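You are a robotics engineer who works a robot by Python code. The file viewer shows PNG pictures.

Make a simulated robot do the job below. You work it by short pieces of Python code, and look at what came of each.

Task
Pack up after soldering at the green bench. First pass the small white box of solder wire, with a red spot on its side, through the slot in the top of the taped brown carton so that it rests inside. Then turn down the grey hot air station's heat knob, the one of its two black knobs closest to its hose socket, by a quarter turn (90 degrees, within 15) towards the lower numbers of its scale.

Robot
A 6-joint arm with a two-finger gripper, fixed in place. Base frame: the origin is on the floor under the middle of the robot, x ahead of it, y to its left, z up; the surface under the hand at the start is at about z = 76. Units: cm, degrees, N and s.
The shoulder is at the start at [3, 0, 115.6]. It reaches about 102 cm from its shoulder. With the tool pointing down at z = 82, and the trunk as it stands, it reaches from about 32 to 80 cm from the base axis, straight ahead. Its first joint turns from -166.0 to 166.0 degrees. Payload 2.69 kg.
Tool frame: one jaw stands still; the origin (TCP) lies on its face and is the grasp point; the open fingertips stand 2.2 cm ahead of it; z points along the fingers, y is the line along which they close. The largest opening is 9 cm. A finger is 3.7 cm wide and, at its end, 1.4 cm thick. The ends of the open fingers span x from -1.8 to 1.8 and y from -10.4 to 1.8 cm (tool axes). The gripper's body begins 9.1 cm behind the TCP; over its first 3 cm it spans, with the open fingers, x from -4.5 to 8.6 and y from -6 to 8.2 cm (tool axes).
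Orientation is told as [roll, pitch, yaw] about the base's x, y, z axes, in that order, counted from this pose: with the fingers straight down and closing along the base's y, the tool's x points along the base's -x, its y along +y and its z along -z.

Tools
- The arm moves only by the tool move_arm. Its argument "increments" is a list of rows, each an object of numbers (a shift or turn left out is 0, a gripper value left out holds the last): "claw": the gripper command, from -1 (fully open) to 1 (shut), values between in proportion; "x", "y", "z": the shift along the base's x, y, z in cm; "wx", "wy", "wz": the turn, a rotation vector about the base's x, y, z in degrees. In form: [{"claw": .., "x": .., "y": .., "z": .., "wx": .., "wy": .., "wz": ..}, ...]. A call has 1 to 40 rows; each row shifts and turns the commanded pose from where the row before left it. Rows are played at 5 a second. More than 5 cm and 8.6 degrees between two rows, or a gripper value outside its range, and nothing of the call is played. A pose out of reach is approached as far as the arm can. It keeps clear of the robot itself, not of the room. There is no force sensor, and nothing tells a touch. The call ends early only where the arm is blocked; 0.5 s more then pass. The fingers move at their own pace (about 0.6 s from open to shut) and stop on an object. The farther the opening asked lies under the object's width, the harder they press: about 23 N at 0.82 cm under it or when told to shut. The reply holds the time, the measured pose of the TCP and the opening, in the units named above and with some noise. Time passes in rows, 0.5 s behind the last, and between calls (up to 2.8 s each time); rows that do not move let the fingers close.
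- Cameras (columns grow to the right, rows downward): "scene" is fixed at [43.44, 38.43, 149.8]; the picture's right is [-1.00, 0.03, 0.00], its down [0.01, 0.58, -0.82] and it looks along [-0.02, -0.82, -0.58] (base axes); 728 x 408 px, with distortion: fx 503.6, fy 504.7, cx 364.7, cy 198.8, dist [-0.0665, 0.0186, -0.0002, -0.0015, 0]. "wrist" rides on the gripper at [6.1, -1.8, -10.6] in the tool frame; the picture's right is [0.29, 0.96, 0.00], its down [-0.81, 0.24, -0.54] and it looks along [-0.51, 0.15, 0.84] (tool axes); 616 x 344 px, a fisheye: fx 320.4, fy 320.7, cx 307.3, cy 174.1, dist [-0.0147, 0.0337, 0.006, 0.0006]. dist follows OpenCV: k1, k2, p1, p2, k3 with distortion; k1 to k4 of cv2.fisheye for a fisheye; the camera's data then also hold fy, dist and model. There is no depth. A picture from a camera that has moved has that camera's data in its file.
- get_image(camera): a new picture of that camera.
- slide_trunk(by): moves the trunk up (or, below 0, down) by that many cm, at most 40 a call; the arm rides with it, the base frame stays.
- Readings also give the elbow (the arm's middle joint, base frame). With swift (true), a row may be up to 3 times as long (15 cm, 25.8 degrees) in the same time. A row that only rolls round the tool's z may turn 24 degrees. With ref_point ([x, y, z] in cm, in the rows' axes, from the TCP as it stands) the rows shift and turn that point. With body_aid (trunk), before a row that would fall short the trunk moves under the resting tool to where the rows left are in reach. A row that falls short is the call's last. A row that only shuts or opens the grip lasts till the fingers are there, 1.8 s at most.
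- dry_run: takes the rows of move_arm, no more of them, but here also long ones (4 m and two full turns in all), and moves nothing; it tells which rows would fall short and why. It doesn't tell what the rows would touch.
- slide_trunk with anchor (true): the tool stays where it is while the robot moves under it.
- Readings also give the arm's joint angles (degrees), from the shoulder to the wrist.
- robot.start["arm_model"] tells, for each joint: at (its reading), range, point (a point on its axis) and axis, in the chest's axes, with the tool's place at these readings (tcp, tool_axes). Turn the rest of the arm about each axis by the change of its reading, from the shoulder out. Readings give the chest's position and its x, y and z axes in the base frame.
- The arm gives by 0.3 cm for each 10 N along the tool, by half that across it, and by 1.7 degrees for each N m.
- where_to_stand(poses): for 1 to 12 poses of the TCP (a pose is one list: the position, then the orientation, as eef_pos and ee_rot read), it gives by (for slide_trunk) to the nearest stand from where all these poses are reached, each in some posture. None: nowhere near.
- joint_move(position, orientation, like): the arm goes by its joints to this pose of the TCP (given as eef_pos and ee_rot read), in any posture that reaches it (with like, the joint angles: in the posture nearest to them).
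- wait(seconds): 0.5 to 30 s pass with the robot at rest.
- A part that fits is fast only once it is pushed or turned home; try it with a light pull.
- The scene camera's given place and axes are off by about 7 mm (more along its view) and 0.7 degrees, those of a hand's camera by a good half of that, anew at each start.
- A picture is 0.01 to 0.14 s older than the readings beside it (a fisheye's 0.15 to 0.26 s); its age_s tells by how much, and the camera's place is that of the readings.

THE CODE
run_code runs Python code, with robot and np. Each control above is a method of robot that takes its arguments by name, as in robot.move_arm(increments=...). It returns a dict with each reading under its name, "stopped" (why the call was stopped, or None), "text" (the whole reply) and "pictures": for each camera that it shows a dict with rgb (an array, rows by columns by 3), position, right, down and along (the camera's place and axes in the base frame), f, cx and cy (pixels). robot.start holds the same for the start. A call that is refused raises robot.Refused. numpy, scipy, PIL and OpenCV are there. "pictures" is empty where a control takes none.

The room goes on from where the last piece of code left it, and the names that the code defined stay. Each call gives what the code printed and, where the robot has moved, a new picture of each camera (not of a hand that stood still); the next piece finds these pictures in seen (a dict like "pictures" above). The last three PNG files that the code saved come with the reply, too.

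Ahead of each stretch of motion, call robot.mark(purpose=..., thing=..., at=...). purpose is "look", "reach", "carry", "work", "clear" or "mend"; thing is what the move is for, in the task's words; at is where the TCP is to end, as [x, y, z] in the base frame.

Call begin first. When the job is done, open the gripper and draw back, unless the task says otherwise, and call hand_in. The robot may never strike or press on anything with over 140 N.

Request:
begin()

```text
The code runs in /workdir/runs/start0.
time_s: 0.0
eef_pos: [34.86, -41.39, 116.64]
ee_rot: [0.1, 0.2, -0.1]
finger_gap: 9.01
joint angles: [52.5, 18.0, 0.0, 97.2, 0.0, 64.8, -52.5]
elbow: [12.99, -12.86, 153.15]
trunk travel left (down, up): [-22.5, 31.5]
chest position: [0.27, -0.19, 115.61]
chest axes: [[1.0, -0.0004, -0.0018], [0.0004, 1.0, 0.0019], [0.0018, -0.0019, 1.0]]
at 0 s; pictures: scene, wrist
```

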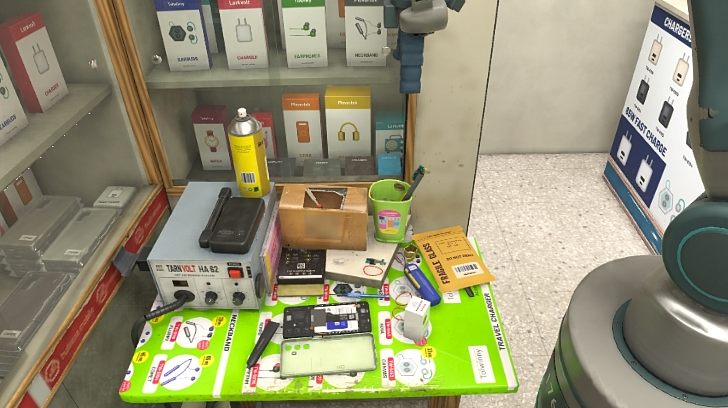

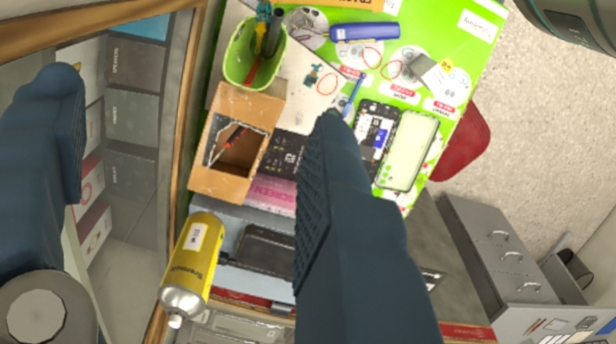

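```python
import numpy as np, cv2, json
from PIL import Image
S=robot.start
for k,v in S.items():
    if k!='pictures': print(k, v)
for c,p in S['pictures'].items():
    print(c,{k:(v if k!='rgb' else v.shape) for k,v in p.items()})
def crop(p,box,s,name):
    im=Image.fromarray(p['rgb'] if isinstance(p,dict) else p).crop(box)
    im=im.resize((im.width*s,im.height*s),Image.LANCZOS); im.save(name)
sc0=S['pictures']['scene']; wr0=S['pictures']['wrist']
crop(sc0,(260,160,500,400),5,'a.png')
crop(sc0,(120,170,300,350),6,'b.png')
crop(wr0,(170,0,520,240),4,'c.png')
```

```text
stopped None
text time_s: 0.0
eef_pos: [34.86, -41.39, 116.64]
ee_rot: [0.1, 0.2, -0.1]
finger_gap: 9.01
joint angles: [52.5, 18.0, 0.0, 97.2, 0.0, 64.8, -52.5]
elbow: [12.99, -12.86, 153.15]
trunk travel left (down, up): [-22.5, 31.5]
chest position: [0.27, -0.19, 115.61]
chest axes: [[1.0, -0.0004, -0.0018], [0.0004, 1.0, 0.0019], [0.0018, -0.0019, 1.0]]
time_s 0.0
eef_pos [34.86, -41.39, 116.64]
ee_rot [0.1, 0.2, -0.1]
finger_gap 9.01
joint angles [52.5, 18.0, 0.0, 97.2, 0.0, 64.8, -52.5]
elbow [12.99, -12.86, 153.15]
trunk travel left (down, up) [-22.5, 31.5]
chest position [0.27, -0.19, 115.61]
chest axes [[1.0, -0.0004, -0.0018], [0.0004, 1.0, 0.0019], [0.0018, -0.0019, 1.0]]
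arm_model {'at': [52.49, 17.97, 0.0, 97.2, 0.0, 64.76, -52.47], 'range': [[-164.0, 164.0], [-84.0, 118.0], [0.0, 0.0], [2.0, 147.0], [-164.0, 164.0], [-115.0, 115.0], [-172.0, 172.0]], 'point': [[2.82, 0.19, -17.24], [2.79, 0.22, 0.07], [5.05, -2.74, 11.66], [12.63, -12.62, 37.48], [20.26, -22.56, 35.99], [34.31, -40.86, 25.23], [34.33, -40.88, 18.23]], 'axis': [[0.0018, -0.0019, -1.0], [0.7933, 0.6089, 0.0003], [0.0, 0.0, 0.0], [0.7933, 0.6089, 0.0003], [0.5519, -0.7188, -0.4229], [0.7933, 0.6089, 0.0003], [0.0026, -0.0029, -1.0]], 'slides': [False, False, False, False, False, False, False], 'tcp': [34.37, -40.92, 1.43], 'tool_axes': [[-1.0, 0.0004, -0.0026], [0.0004, 1.0, -0.0029], [0.0026, -0.0029, -1.0]]}
scene {'position': array([ 43.44,  38.43, 149.8 ]), 'right': array([-0.9997,  0.0258,  0.    ]), 'down': array([ 0.015 ,  0.5786, -0.8154]), 'along': array([-0.0211, -0.8152, -0.5788]), 'f': 503.6, 'cx': 364.7, 'cy': 198.8, 'fy': 504.7, 'dist': array([-0.0665,  0.0186, -0.0002, -0.0015,  0.    ]), 'model': 'radial', 'age_s': 0.033, 'rgb': (408, 728, 3)}
wrist {'position': array([ 28.78, -43.28, 127.2 ]), 'right': array([-0.2884,  0.9575,  0.0029]), 'down': array([0.8095, 0.2423, 0.5348]), 'along': array([ 0.5114,  0.1566, -0.845 ]), 'f': 320.4, 'cx': 307.3, 'cy': 174.1, 'fy': 320.7, 'dist': array([-0.0147,  0.0337,  0.006 ,  0.0006]), 'model': 'fisheye', 'age_s': 0.236, 'rgb': (344, 616, 3)}
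at 0 s; pictures: a.png, b.png, c.png
```

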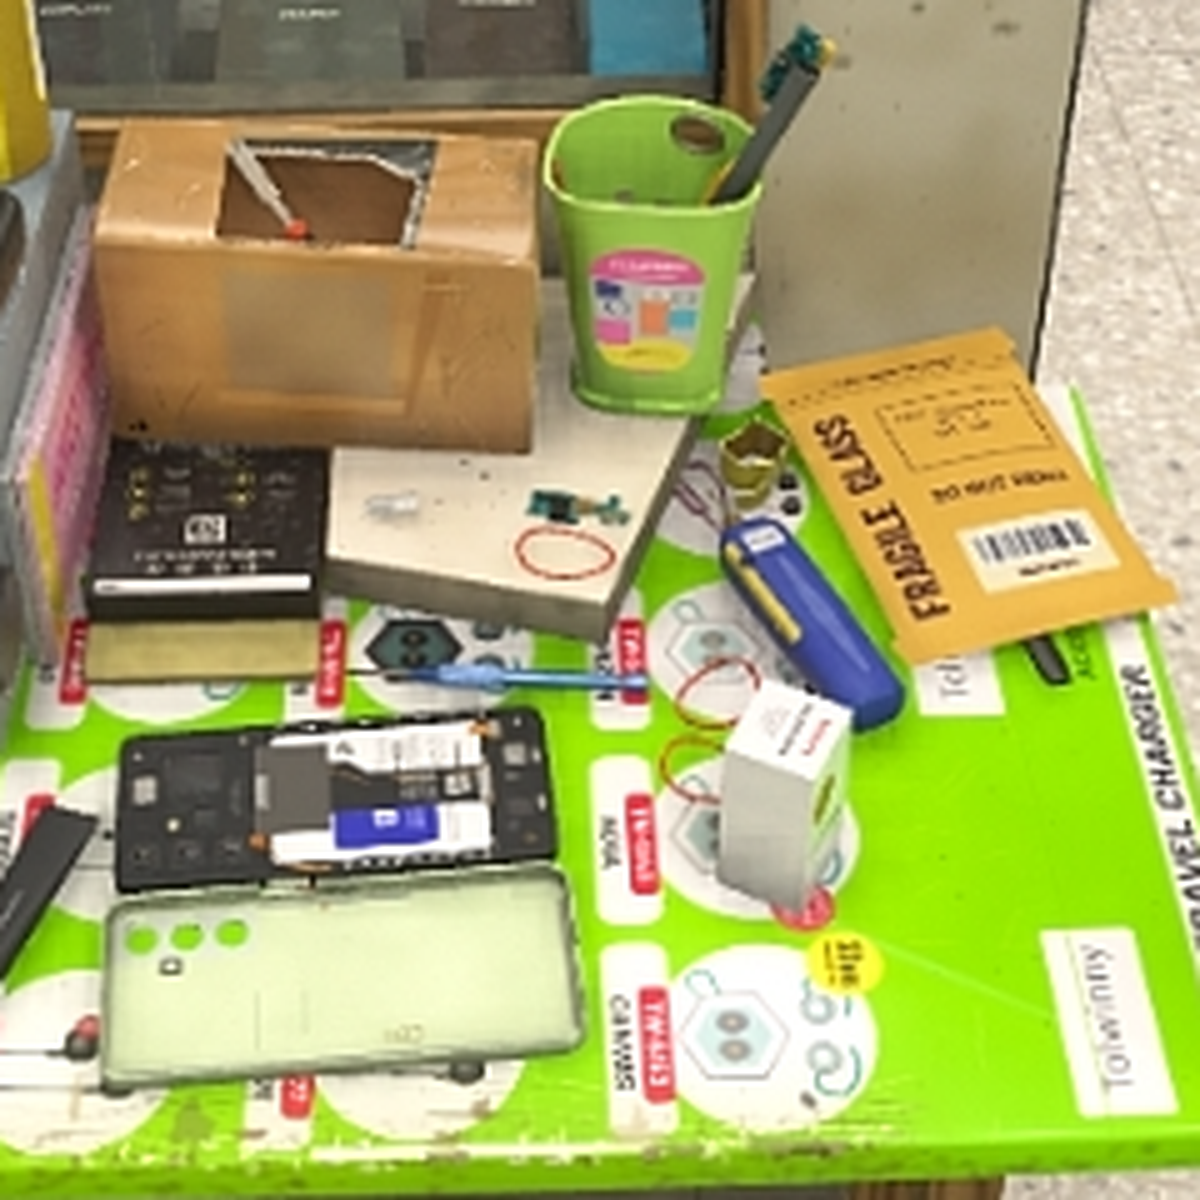

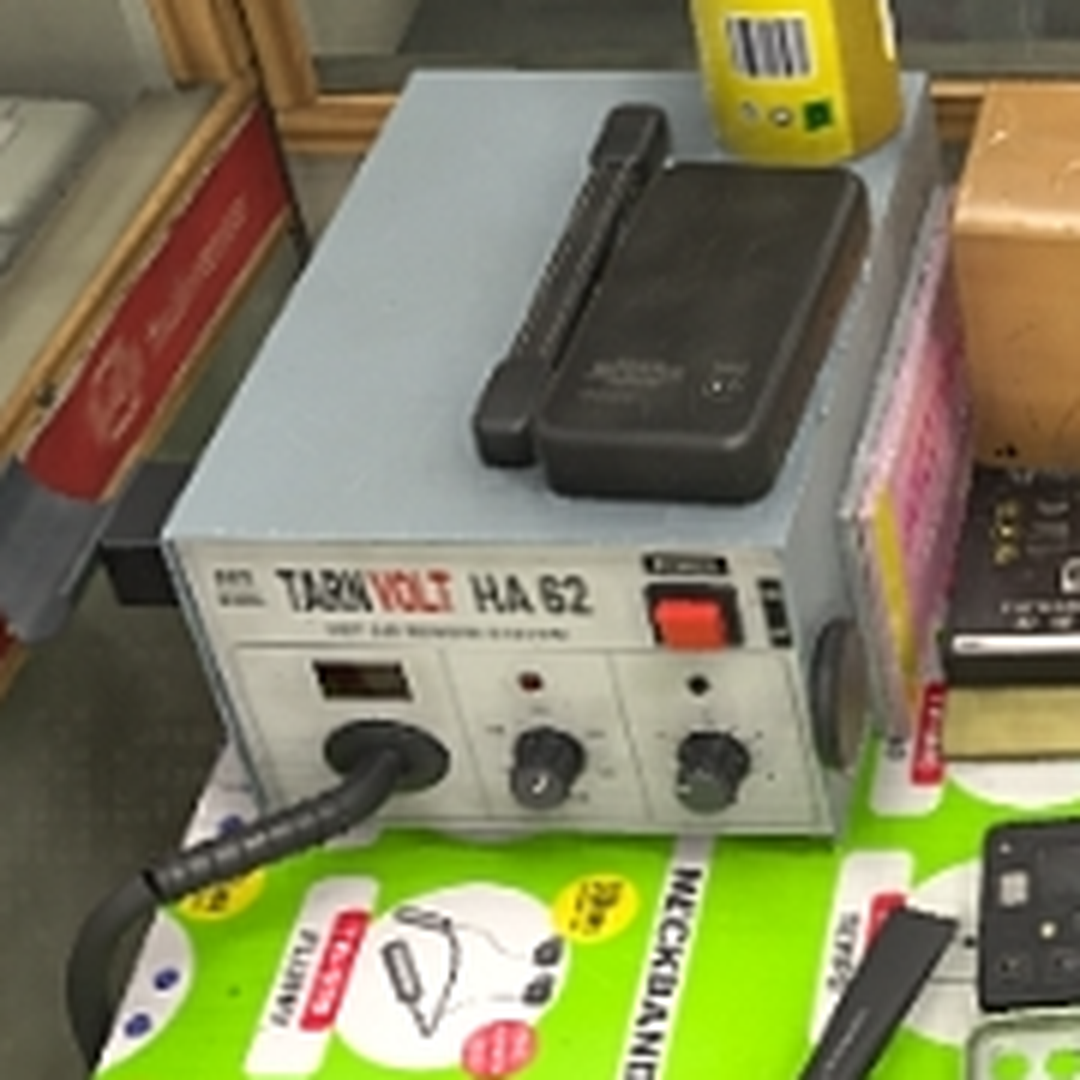

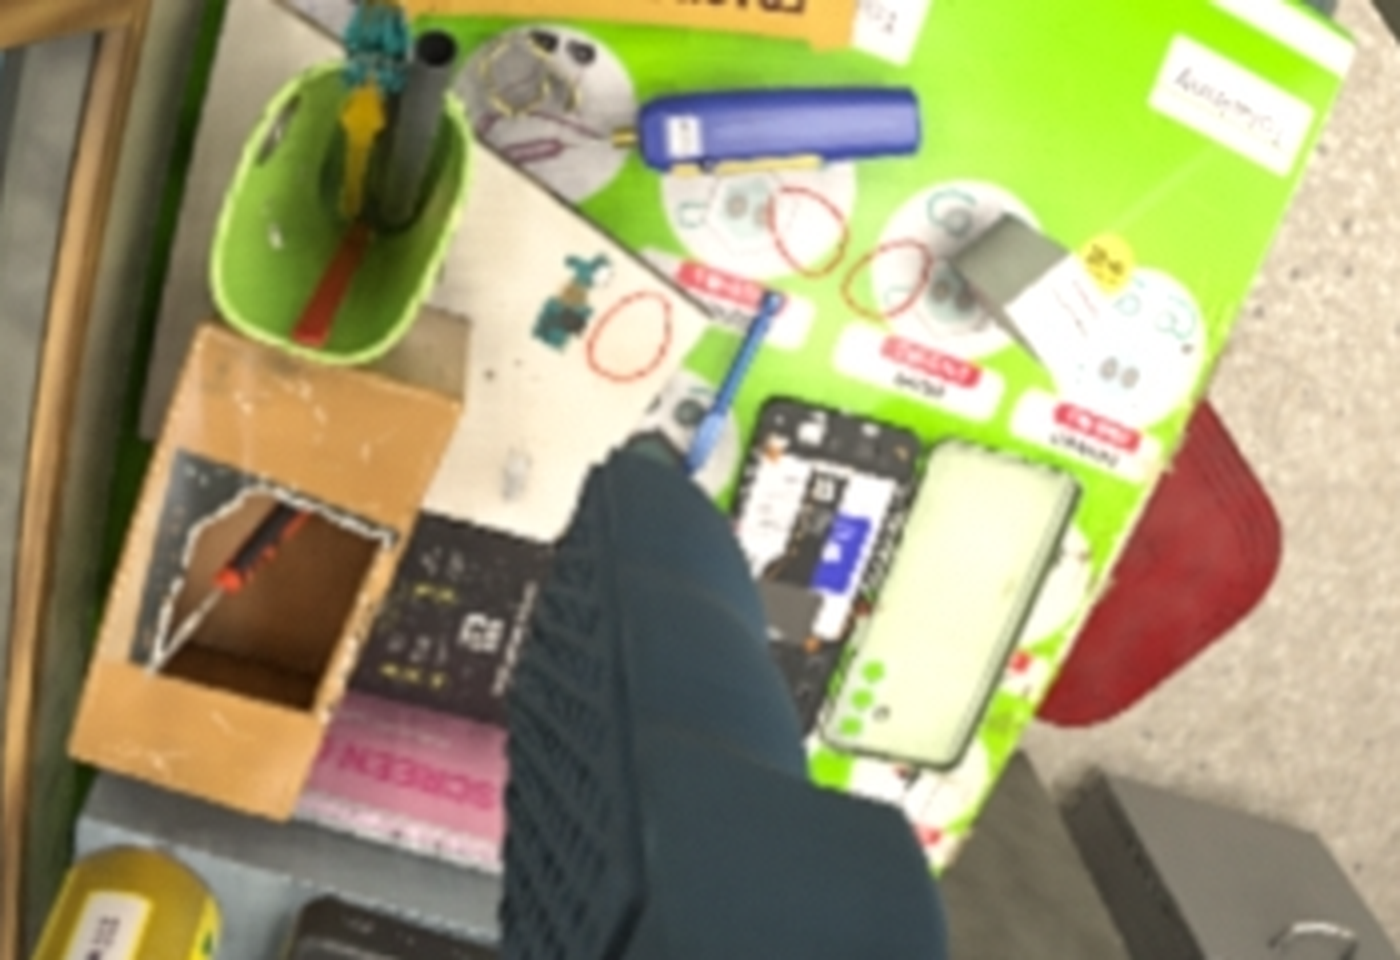

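```python
from scipy.spatial.transform import Rotation as Rot
def Kof(p): return np.array([[p['f'],0,p['cx']],[0,p.get('fy',p['f']),p['cy']],[0,0,1.]])
def Rc(p): return np.array([p['right'],p['down'],p['along']],float)
def ray(p,uv):
    uv=np.array(uv,float).reshape(-1,1,2)
    if p['model']=='fisheye': n=cv2.fisheye.undistortPoints(uv,Kof(p),np.array(p['dist'],float).reshape(4,1))
    else: n=cv2.undistortPoints(uv,Kof(p),np.array(p['dist'],float))
    n=n.reshape(-1,2); d=np.c_[n,np.ones(len(n))]@Rc(p)
    d/=np.linalg.norm(d,axis=1)[:,None]
    return d[0] if len(d)==1 else d
def proj(p,X):
    X=np.array(X,float).reshape(-1,3); c=(X-p['position'])@Rc(p).T
    if p['model']=='fisheye':
        r=np.hypot(c[:,0],c[:,1]); th=np.arctan2(r,c[:,2]); k=p['dist']
        td=th*(1+k[0]*th**2+k[1]*th**4+k[2]*th**6+k[3]*th**8)
        uv=np.c_[p['f']*td*c[:,0]/np.maximum(r,1e-9)+p['cx'],p['fy']*td*c[:,1]/np.maximum(r,1e-9)+p['cy']]
    else:
        uv=cv2.projectPoints(c.reshape(-1,1,3),np.zeros(3),np.zeros(3),Kof(p),np.array(p['dist'],float))[0].reshape(-1,2)
    return uv[0] if len(uv)==1 else uv
def onz(p,uv,z):
    d=ray(p,uv); return p['position']+d*(z-p['position'][2])/d[2]
def tri(obs):
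    A=np.zeros((3,3));b=np.zeros(3)
    for p,uv in obs:
        d=ray(p,uv);M=np.eye(3)-np.outer(d,d);A+=M;b+=M@p['position']
    X=np.linalg.solve(A,b)
    return X,[np.round(proj(p,X)-np.array(uv),1) for p,uv in obs]
def avg(cam,n=8):
    ps=[robot.get_image(camera=cam)['pictures'][cam] for i in range(n)]
    q=dict(ps[-1]); q['rgb']=np.clip(np.mean([p['rgb'].astype(float) for p in ps],0)+.5,0,255).astype(np.uint8)
    for k in ['position','right','down','along']: q[k]=np.mean([p[k] for p in ps],0)
    return q
def grid(p,box,s,name,step=10,pts=None,gain=1):
    rgb=p['rgb'] if isinstance(p,dict) else p
    x0,y0,x1,y1=box
    im=cv2.resize(rgb[y0:y1,x0:x1],None,fx=s,fy=s,interpolation=cv2.INTER_CUBIC)
    if gain!=1: im=(255*(im/255.)**(1/gain)).astype(np.uint8)
    im=np.ascontiguousarray(im)
    for x in range(-(-x0//step)*step,x1,step):
        X=int((x-x0+.5)*s); cv2.line(im,(X,0),(X,8),(255,0,255),1); cv2.putText(im,str(x),(X-12,20),0,.4,(255,0,255),1)
    for y in range(-(-y0//step)*step,y1,step):
        Y=int((y-y0+.5)*s); cv2.line(im,(0,Y),(8,Y),(255,0,255),1); cv2.putText(im,str(y),(10,Y+4),0,.4,(255,0,255),1)
    if pts is not None:
        for u,v in np.array(pts).reshape(-1,2): cv2.circle(im,(int((u-x0+.5)*s),int((v-y0+.5)*s)),3,(0,0,255),-1)
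    Image.fromarray(im).save(name)
sc=avg('scene'); wr=avg('wrist')
print(wr['position'],wr['along'])
grid(sc,(385,280,455,360),14,'a.png')
grid(wr,(390,30,480,110),12,'b.png')
grid(sc,(270,170,380,260),11,'c.png')
```

```text
[ 28.78 -43.28 127.2 ] [ 0.5114  0.1566 -0.845 ]
at 0 s; pictures: a.png, b.png, c.png
```

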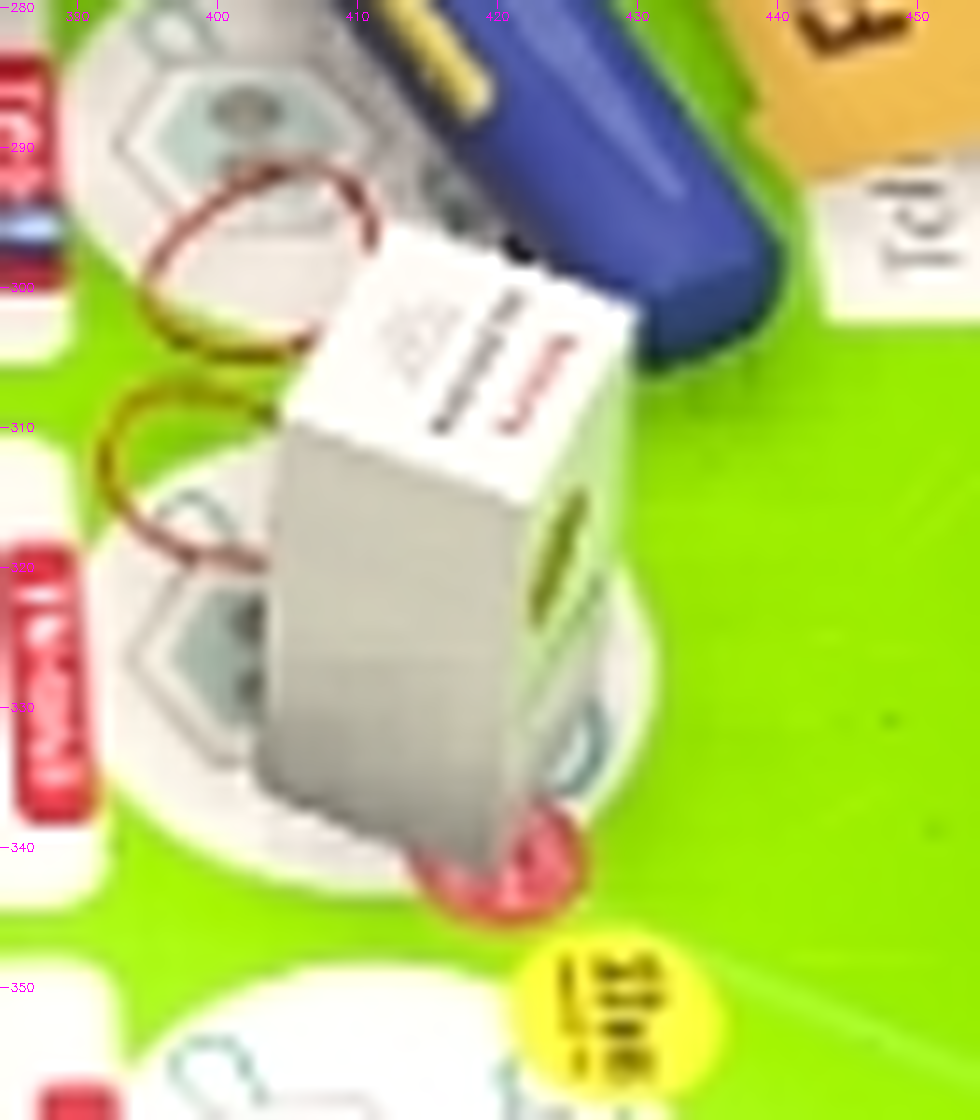

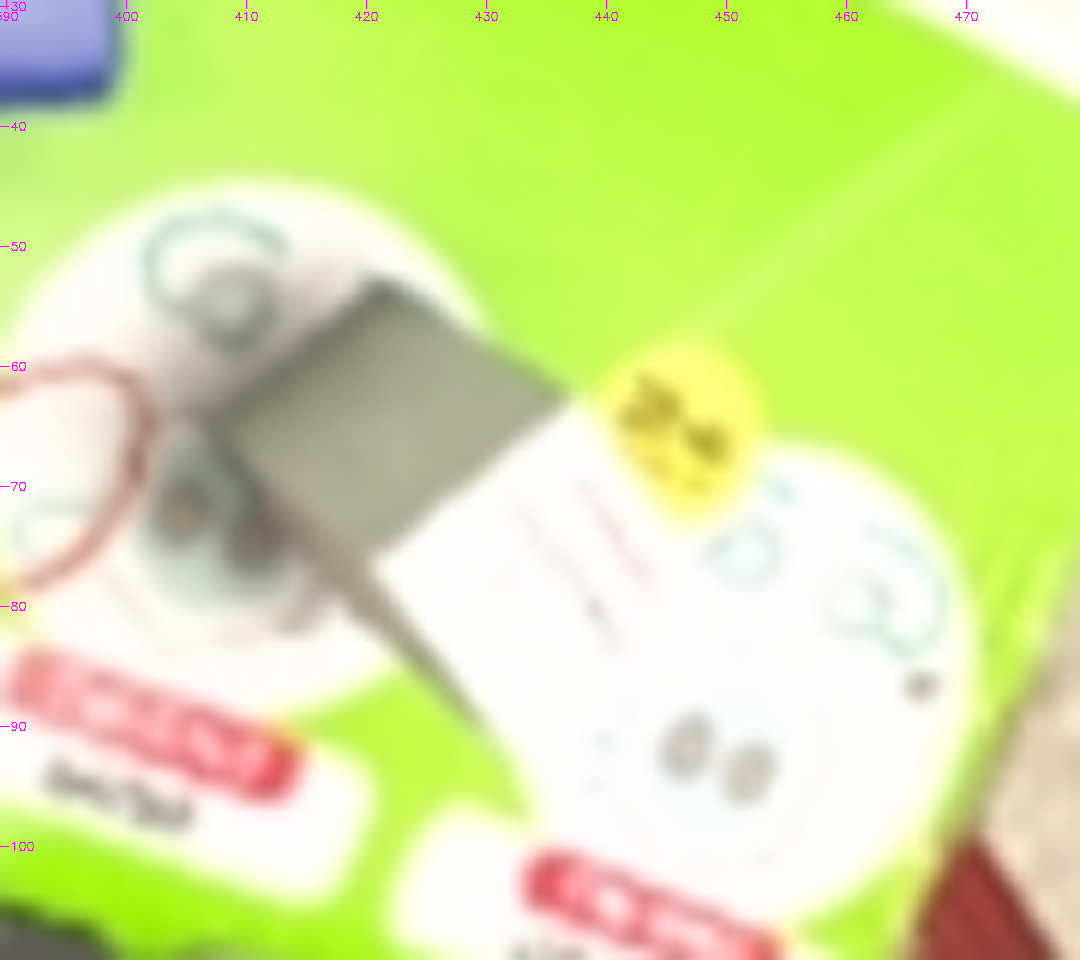

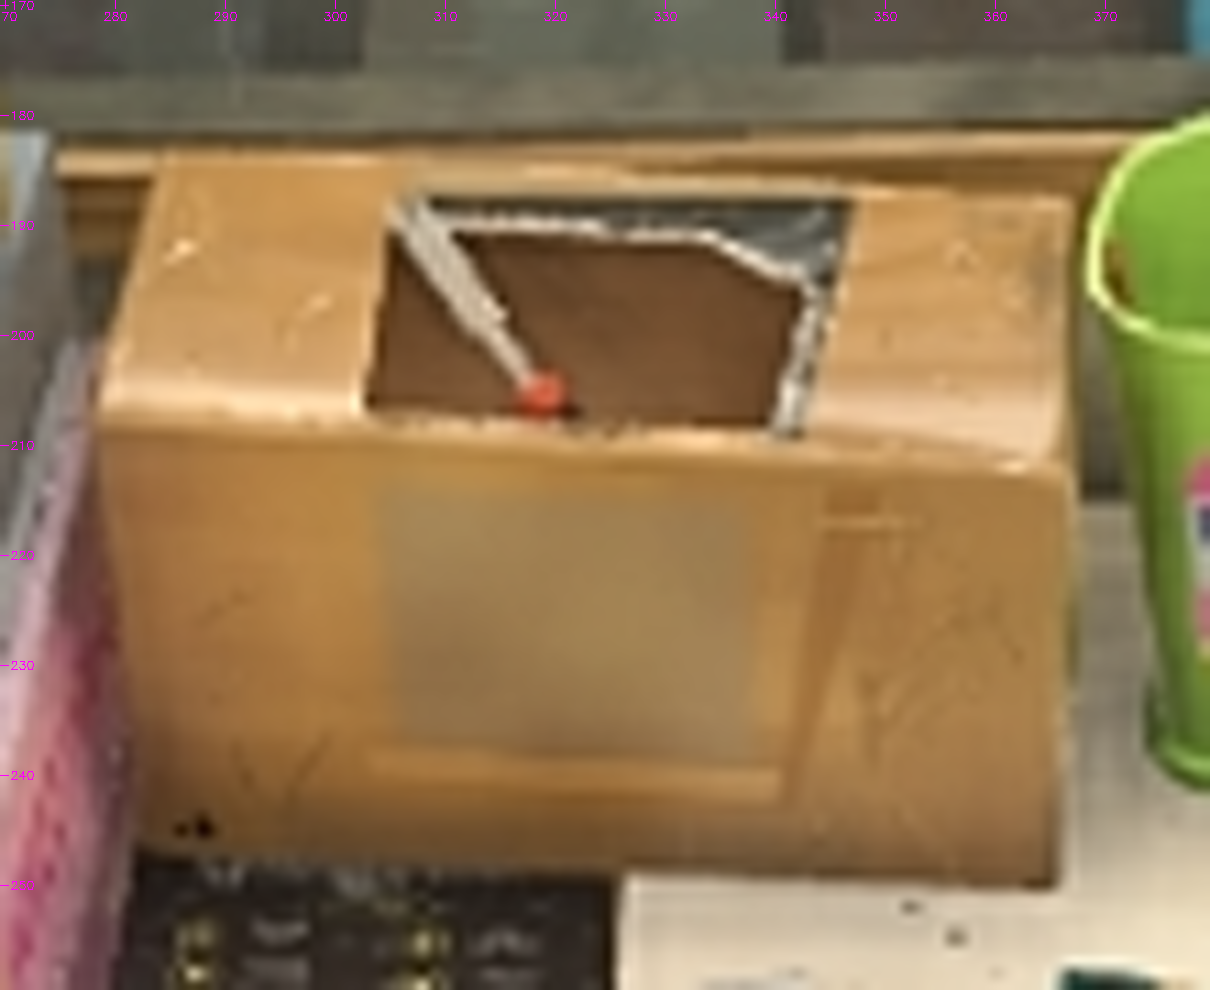

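```python
grid(wr,(180,70,300,215),8,'a.png',gain=1.3)
grid(wr,(280,0,520,230),5,'b.png',step=20)
grid(sc,(260,230,520,408),5,'c.png',step=20)
def P(x0,y0,s,X,Y): return (x0+X/s-.5,y0+Y/s-.5)
# box top corners
sA=P(385,280,14,380,224); sB=P(385,280,14,640,308); sC=P(385,280,14,525,507); sD=P(385,280,14,281,415)
wA=P(390,30,12,372,565); wB=P(390,30,12,577,400); wD=P(390,30,12,490,740)
for n,a,b in [('A',sA,wA),('B',sB,wB),('D',sD,wD)]: print(n,tri([(sc,a),(wr,b)]))
print('yellow',tri([(sc,P(385,280,14,615,1020)),(wr,P(390,30,12,680,428))]))
for z in [81,82,83]: print(z,[np.round(onz(sc,q,z),2) for q in (sA,sB,sC,sD)])
print(onz(sc,P(385,280,14,490,878),76),onz(sc,P(385,280,14,255,780),76))
print(onz(wr,P(390,30,12,378,275),76),onz(wr,P(390,30,12,205,420),76))
```

```text
A (array([ 33.96820675, -24.43590861,  84.02227493]), [array([-3. , -0.5]), array([ 2., -3.])])
B (array([ 30.9896049 , -22.80947909,  84.09812211]), [array([-3.8, -0.4]), array([ 2.5, -3.7])])
D (array([ 35.49153202, -21.77843088,  83.47723628]), [array([-3.3, -0.6]), array([ 2.1, -3.2])])
yellow (array([ 31.31622731, -17.65595569,  76.66312094]), [array([-3.4, -0.4]), array([ 1.9, -2.8])])
81 [array([ 32.98, -27.19,  81.  ]), array([ 29.71, -25.58,  81.  ]), array([ 31.62, -22.22,  81.  ]), array([ 34.6 , -23.87,  81.  ])]
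82 [array([ 33.14, -26.23,  82.  ]), array([ 29.91, -24.65,  82.  ]), array([ 31.8 , -21.34,  82.  ]), array([ 34.73, -22.96,  82.  ])]
83 [array([ 33.29, -25.28,  83.  ]), array([ 30.11, -23.72,  83.  ]), array([ 31.97, -20.46,  83.  ]), array([ 34.86, -22.06,  83.  ])]
[ 31.94801785 -20.35883582  76.        ] [ 34.86312186 -22.0511681   76.        ]
[ 31.6499999  -22.66293211  76.        ] [ 34.49801799 -24.22753224  76.        ]
at 0 s; pictures: a.png, b.png, c.png
```

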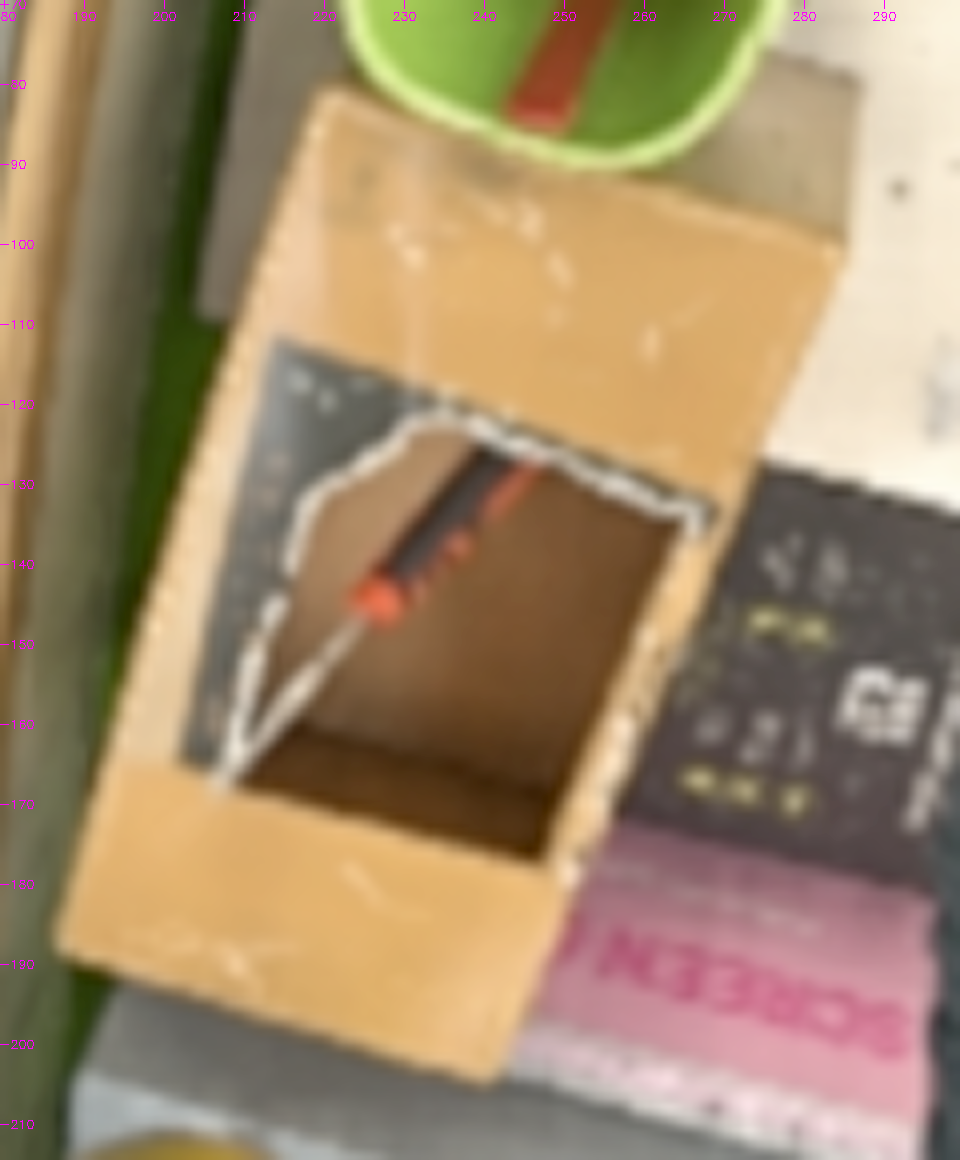

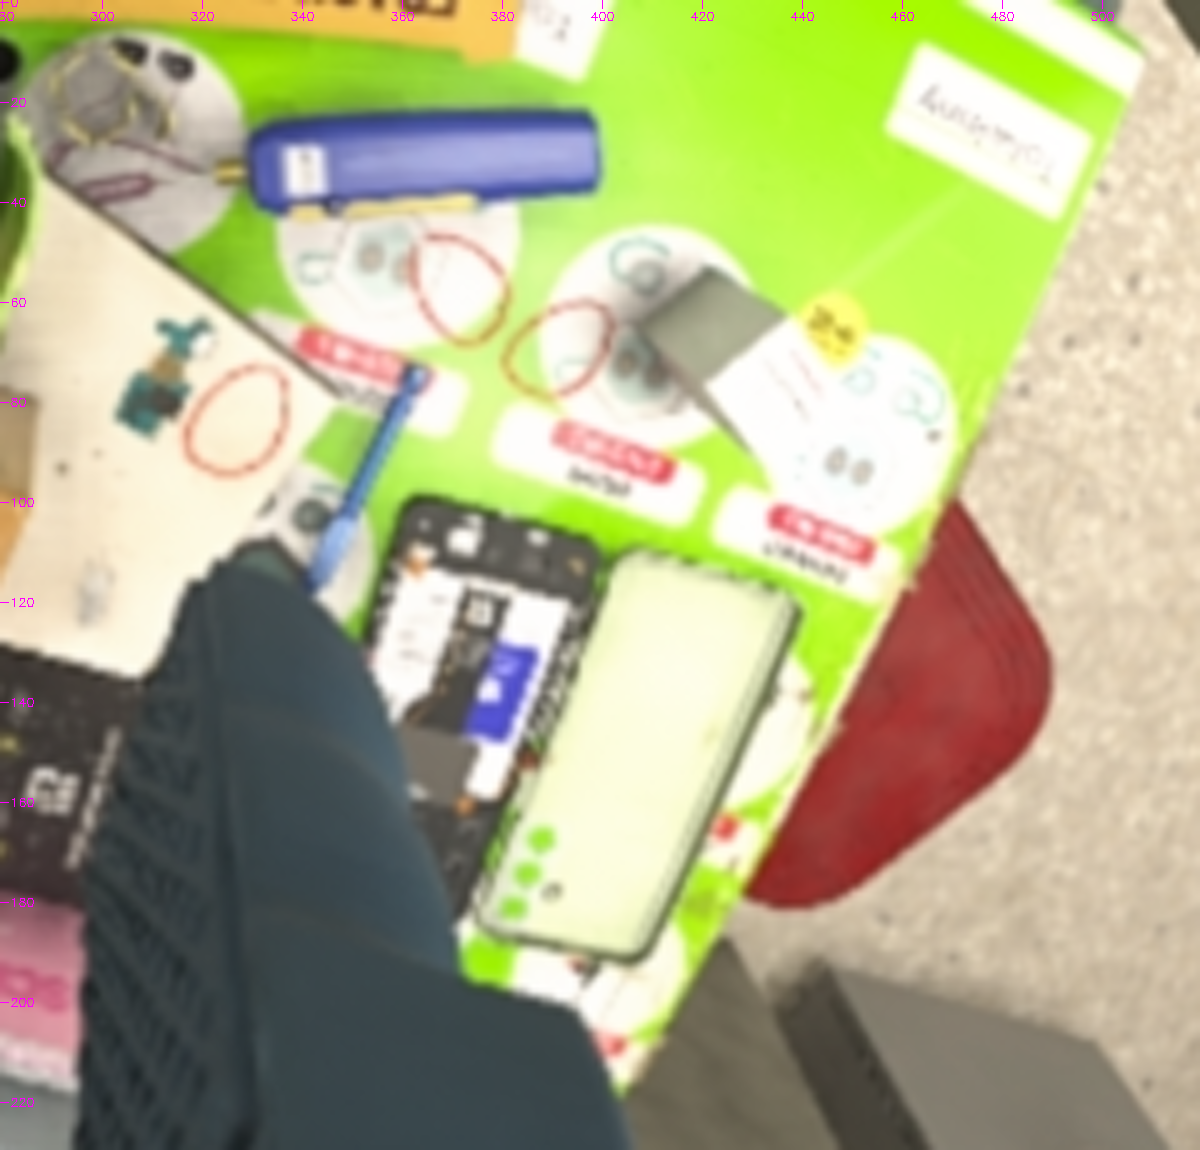

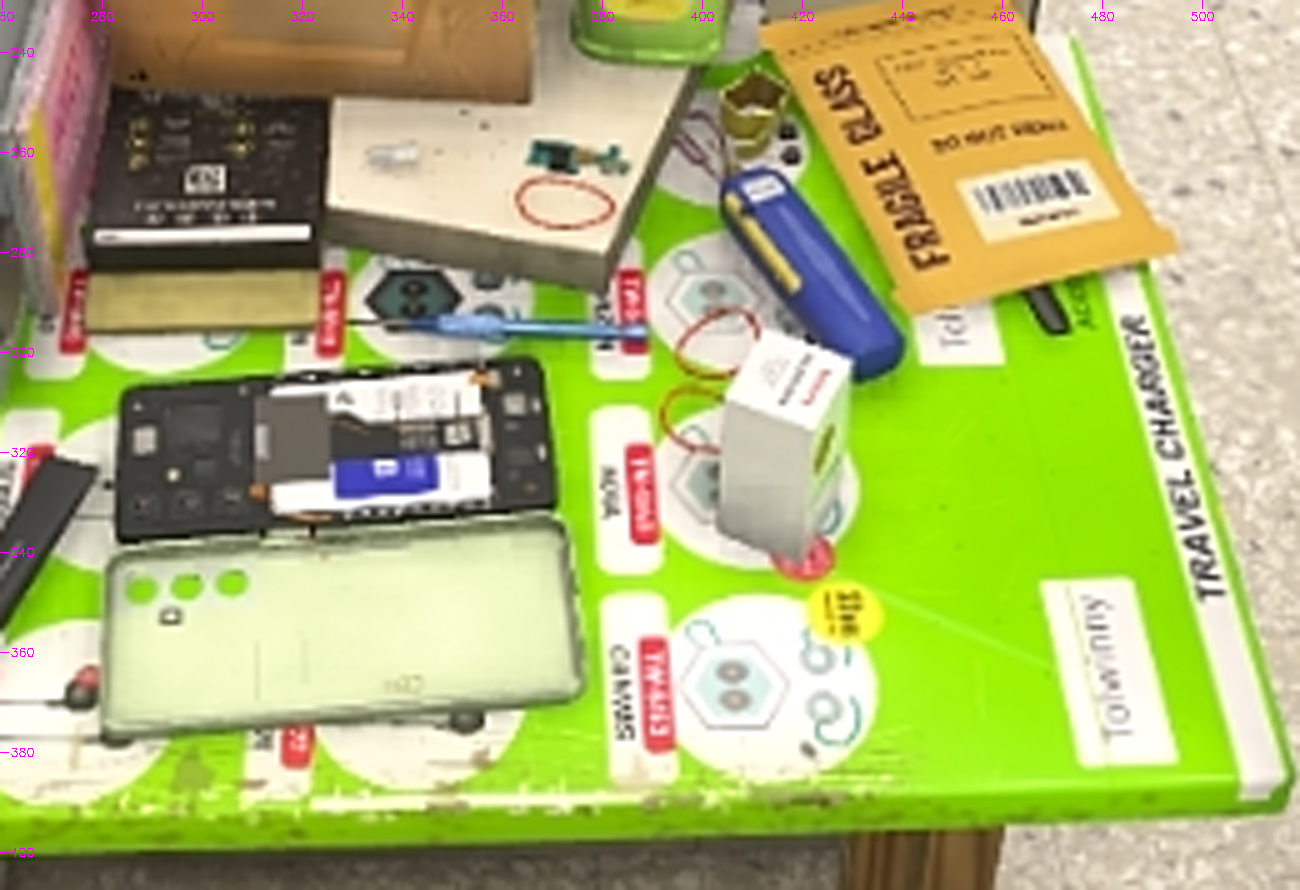

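```python
from scipy.optimize import least_squares
R0=np.diag([-1.,1,-1])
def Rtool(rpy): return Rot.from_euler('xyz',rpy,degrees=True).as_matrix()@R0
def rpy_of(R): return Rot.from_matrix(R@R0.T).as_euler('xyz',degrees=True)
views={'sc':sc,'w0':wr}
obs={}
def add(n,v,uv): obs.setdefault(n,{})[v]=np.array(uv,float)
s1=lambda X,Y:P(260,230,5,X,Y); w1=lambda X,Y:P(280,0,5,X,Y)
for n,a,b in [('t_l1',(1041,580),(885,130)),('t_l2',(1131,578),(922,42)),('t_l3',(1178,763),(1093,135)),('t_l4',(1080,766),(1057,220)),
  ('t_o1',(731,672),(837,461)),('t_o2',(733,699),(862,472)),('t_dot',(808,751),(934,436)),('t_y',(844,614),(833,328)),('t_l5',(920,365),(584,82)),
  ('h1',(141,589),(514,907)),('h2',(187,586),(527,873)),('h3',(232,583),(541,839)),('spot',(485,125),(62,468)),('t_o3',(716,269+0),(371,258))][:-1]:
    add(n,'sc',s1(*a)); add(n,'w0',w1(*b))
s2=lambda X,Y:P(270,170,11,X,Y); w2=lambda X,Y:P(180,70,8,X,Y)
for n,a,b in [('c_bl',(160,155),(55,945)),('c_br',(1072,200),(322,88)),('c_fr',(1062,470),(848,245)),('c_fl',(97,415),(492,1085)),
  ('s_fl',(364,410),(546,863)),('s_br',(858,200),(272,340)),('s_fr',(800,437),(715,515)),('red',(541,391),(380,600)),('s_k',(705,235),(308,498)),('s_k2',(820,290),(430,415)),('tip',(395,205),(222,785))]:
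    add(n,'sc',s2(*a)); add(n,'w0',w2(*b))
for n,a,b in [('bA',sA,wA),('bB',sB,wB),('bD',sD,wD)]: add(n,'sc',a); add(n,'w0',b)
def corr(p,x):
    q=dict(p); e=x[:6] if p['model']!='fisheye' else x[6:12]
    Rm=Rc(p); q['position']=p['position']+e[:3]@Rm
    Rn=Rot.from_rotvec(np.radians(e[3:])).as_matrix()@Rm
    q['right'],q['down'],q['along']=Rn
    return q
extra=[]
def bundle(sig=0.6,zt_sig=0.4,verbose=True):
    names=[n for n in obs if len(obs[n])>1]
    X0=np.array([tri([(views[v],uv) for v,uv in obs[n].items()])[0] for n in names])
    def res(x):
        cs={v:corr(p,x) for v,p in views.items()}
        X=x[13:].reshape(-1,3); r=[]
        for v in views:
            idx=[i for i,n in enumerate(names) if v in obs[n]]
            if idx: r.append(((proj(cs[v],X[idx]).reshape(-1,2)-np.array([obs[names[i]][v] for i in idx]))/sig).ravel())
        r.append(x[:6]/np.array([.4,.4,.7,.45,.45,.45])); r.append(x[6:12]/np.array([.25,.25,.35,.28,.28,.28]))
        r.append([(x[12]-76)/zt_sig]); r.append([(X[i,2]-x[12])/.05 for i,n in enumerate(names) if n.startswith('t_')])
        for f in extra: r.append(f(x,cs))
        return np.concatenate(r)
    o=least_squares(res,np.r_[np.zeros(12),76,X0.ravel()],loss='soft_l1',f_scale=1.5)
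    X=dict(zip(names,o.x[13:].reshape(-1,3)))
    if verbose:
        print('cam',np.round(o.x[:13],2),'cost',o.cost)
        for n in names: print(n,np.round(X[n],2),{v:np.round(proj(corr(views[v],o.x),X[n])-uv,1).tolist() for v,uv in obs[n].items()})
    return o.x[:13],X
cx,X=bundle()
scc=corr(sc,cx)
for z in [82.5,83,83.5]: print(z,[np.round(onz(scc,q,z),2) for q in (sA,sB,sC,sD)])
print(onz(scc,P(385,280,14,490,878),cx[12]),onz(scc,P(385,280,14,255,780),cx[12]))
grid(sc,(140,245,275,325),9,'a.png')
grid(sc,(380,0,470,110),9,'b.png',gain=1.4)
```

```text
cam [-2.800e-01  0.000e+00  4.000e-02  3.300e-01  4.600e-01 -2.600e-01
  3.000e-02 -9.000e-02 -7.000e-02 -2.000e-02 -9.000e-02  8.000e-02
  7.605e+01] cost 8.062896028544463
t_l1 [ 24.65 -18.55  76.05] {'sc': [-0.2, 0.2], 'w0': [-0.0, -0.2]}
t_l2 [ 21.35 -18.51  76.05] {'sc': [-0.0, 0.2], 'w0': [-0.1, -0.1]}
t_l3 [ 21.33 -10.93  76.04] {'sc': [0.1, -0.1], 'w0': [0.1, 0.1]}
t_l4 [ 24.68 -10.93  76.05] {'sc': [-0.0, -0.0], 'w0': [0.0, 0.0]}
t_o1 [ 36.05 -15.12  76.04] {'sc': [-0.0, -0.1], 'w0': [0.1, 0.0]}
t_o2 [ 36.07 -14.    76.04] {'sc': [0.0, -0.1], 'w0': [0.0, 0.1]}
t_dot [ 33.75 -11.88  76.04] {'sc': [-0.1, -0.1], 'w0': [0.2, -0.0]}
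t_y [ 31.79 -17.42  76.04] {'sc': [0.3, -0.1], 'w0': [-0.1, 0.3]}
t_l5 [ 27.41 -28.9   76.06] {'sc': [0.3, 0.5], 'w0': [-0.4, 0.1]}
h1 [ 56.86 -19.21  76.03] {'sc': [0.0, 0.0], 'w0': [-0.0, 0.0]}
h2 [ 55.25 -19.34  76.  ] {'sc': [-0.1, -0.0], 'w0': [0.1, -0.1]}
h3 [ 53.66 -19.44  76.  ] {'sc': [-0.2, -0.1], 'w0': [0.1, -0.2]}
spot [ 44.31 -40.9   78.43] {'sc': [0.0, 0.0], 'w0': [-0.0, 0.0]}
c_bl [ 59.86 -53.24  88.44] {'sc': [0.1, 0.1], 'w0': [-0.0, 0.0]}
c_br [ 41.79 -50.67  88.69] {'sc': [0.1, 0.0], 'w0': [-0.0, 0.0]}
c_fr [ 42.16 -41.93  88.73] {'sc': [0.3, 0.1], 'w0': [-0.1, 0.1]}
c_fl [ 60.11 -44.21  88.83] {'sc': [-0.4, -0.3], 'w0': [0.2, -0.3]}
s_fl [ 55.01 -44.19  88.69] {'sc': [0.4, 0.3], 'w0': [-0.2, 0.3]}
s_br [ 46.1  -50.64  88.9 ] {'sc': [-0.6, -0.3], 'w0': [0.2, -0.3]}
s_fr [ 47.11 -42.8   89.06] {'sc': [-0.7, -0.3], 'w0': [0.2, -0.4]}
red [ 52.12 -48.4   85.95] {'sc': [0.4, 0.3], 'w0': [-0.2, 0.3]}
s_k [ 48.9  -49.6   88.77] {'sc': [0.1, 0.1], 'w0': [-0.0, 0.1]}
s_k2 [ 46.79 -47.81  88.78] {'sc': [-0.5, -0.3], 'w0': [0.2, -0.3]}
tip [ 54.84 -50.25  89.09] {'sc': [0.4, 0.3], 'w0': [-0.2, 0.3]}
bA [ 34.45 -24.21  83.35] {'sc': [0.4, 0.0], 'w0': [-0.2, 0.3]}
bB [ 31.45 -22.59  83.46] {'sc': [-0.4, -0.0], 'w0': [0.2, -0.2]}
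bD [ 35.99 -21.52  82.84] {'sc': [-0.0, -0.0], 'w0': [0.0, -0.0]}
82.5 [array([ 34.39, -25.03,  82.5 ]), array([ 31.21, -23.47,  82.5 ]), array([ 33.05, -20.22,  82.5 ]), array([ 35.94, -21.83,  82.5 ])]
83 [array([ 34.46, -24.56,  83.  ]), array([ 31.3 , -23.01,  83.  ]), array([ 33.13, -19.79,  83.  ]), array([ 36.  , -21.38,  83.  ])]
83.5 [array([ 34.53, -24.09,  83.5 ]), array([ 31.39, -22.55,  83.5 ]), array([ 33.2 , -19.35,  83.5 ]), array([ 36.06, -20.93,  83.5 ])]
[ 33.16537762 -19.6532725   76.04720346] [ 36.06644735 -21.33558038  76.04720346]
at 0 s; pictures: a.png, b.png
```

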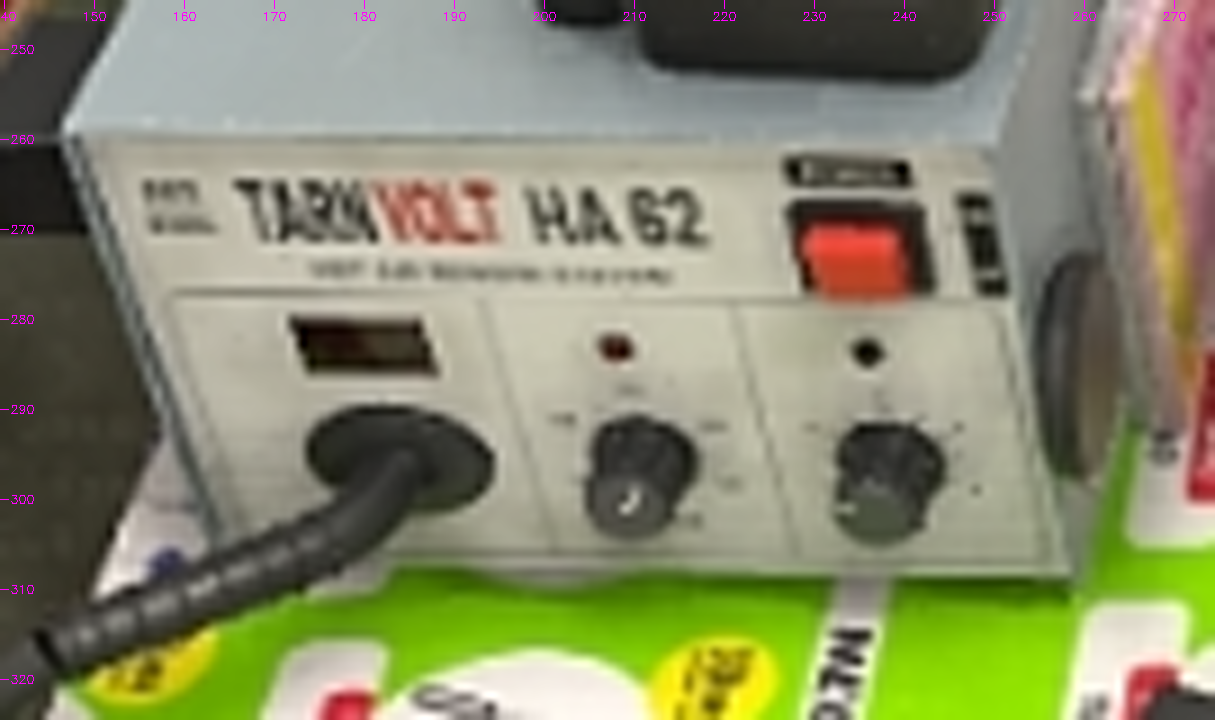

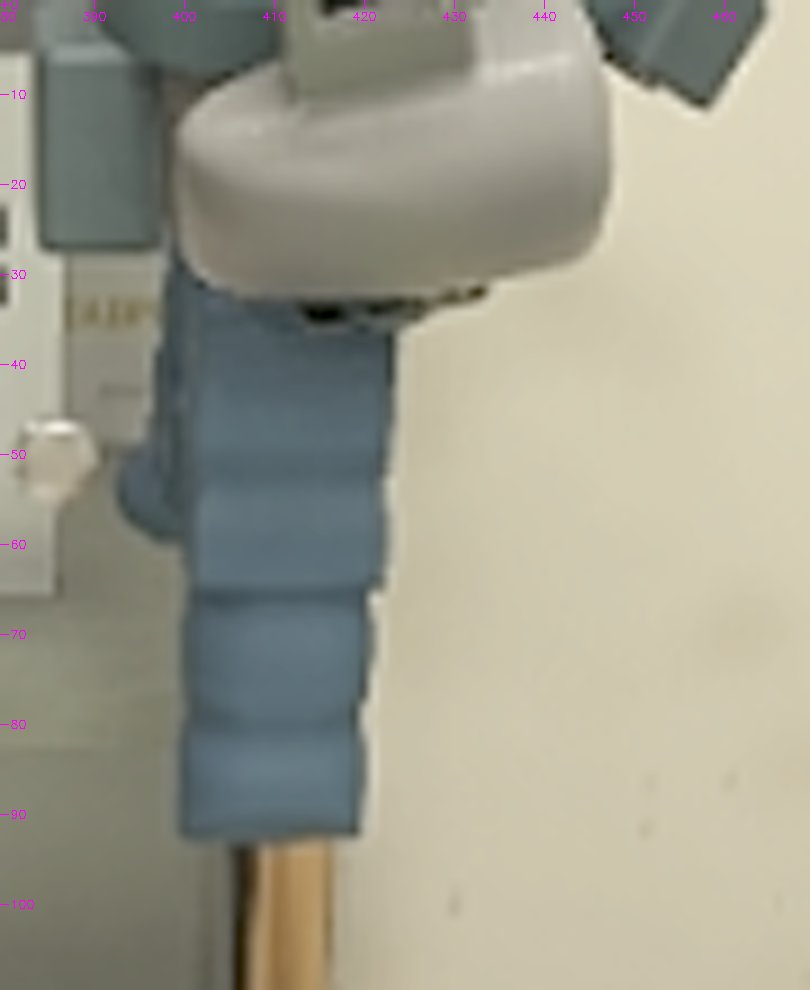

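```python
np.set_printoptions(suppress=True,precision=2,linewidth=160)
T=np.array(S['eef_pos']);R=Rtool(S['ee_rot'])
for q in [(1.85,1.4,2.2),(-1.85,1.4,2.2),(1.85,0,2.2),(-1.85,0,2.2),(0,-9,2.2),(0,-10.4,2.2),(0,0,0)]:
    print(q,proj(sc,T+R@q),proj(scc,T+R@q),proj(wr,T+R@q))
def onplane(p,uv,P0,n):
    d=ray(p,uv); return p['position']+d*np.dot(np.array(P0)-p['position'],n)/np.dot(d,n)
for z in [76,76.5,77]: print(z,onz(scc,(163.5,307),z),onz(scc,(258,309),z))
for z in [88,89,90]: print(z,onz(scc,(147,259),z),onz(scc,(250.5,260.5),z),onz(scc,(189,182),z),onz(scc,(274,182),z))
Image.fromarray(cv2.resize(wr['rgb'],None,fx=2.4,fy=2.4,interpolation=cv2.INTER_CUBIC)).save('a.png')
Image.fromarray(cv2.resize(sc['rgb'],None,fx=2.2,fy=2.2,interpolation=cv2.INTER_CUBIC)).save('b.png')
```

```text
(1.85, 1.4, 2.2) [414.55  99.51] [419.95  96.18] [351.72 113.29]
(-1.85, 1.4, 2.2) [392.65  99.74] [398.    96.55] [324.56 182.16]
(1.85, 0, 2.2) [413.68  96.11] [419.04  92.78] [320.67 104.01]
(-1.85, 0, 2.2) [392.07  96.33] [397.39  93.13] [296.48 175.03]
(0, -9, 2.2) [398.65  76.36] [403.76  73.06] [121.36  94.96]
(0, -10.4, 2.2) [398.05  73.55] [403.13  70.25] [97.19 89.49]
(0, 0, 0) [403.38  84.05] [408.69  80.75] [307.96 167.14]
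76 [ 82.29 -29.34  76.  ] [ 63.55 -28.47  76.  ]
76.5 [ 82.03 -28.89  76.5 ] [ 63.42 -28.02  76.5 ]
77 [ 81.77 -28.43  77.  ] [ 63.29 -27.56  77.  ]
88 [ 82.59 -30.08  88.  ] [ 63.4  -29.22  88.  ] [ 81.41 -55.32  88.  ] [ 62.29 -54.63  88.  ]
89 [ 81.96 -28.97  89.  ] [ 63.08 -28.13  89.  ] [ 80.8  -53.81  89.  ] [ 61.99 -53.13  89.  ]
90 [ 81.33 -27.86  90.  ] [ 62.76 -27.03  90.  ] [ 80.19 -52.29  90.  ] [ 61.69 -51.62  90.  ]
at 0 s; pictures: a.png, b.png
```

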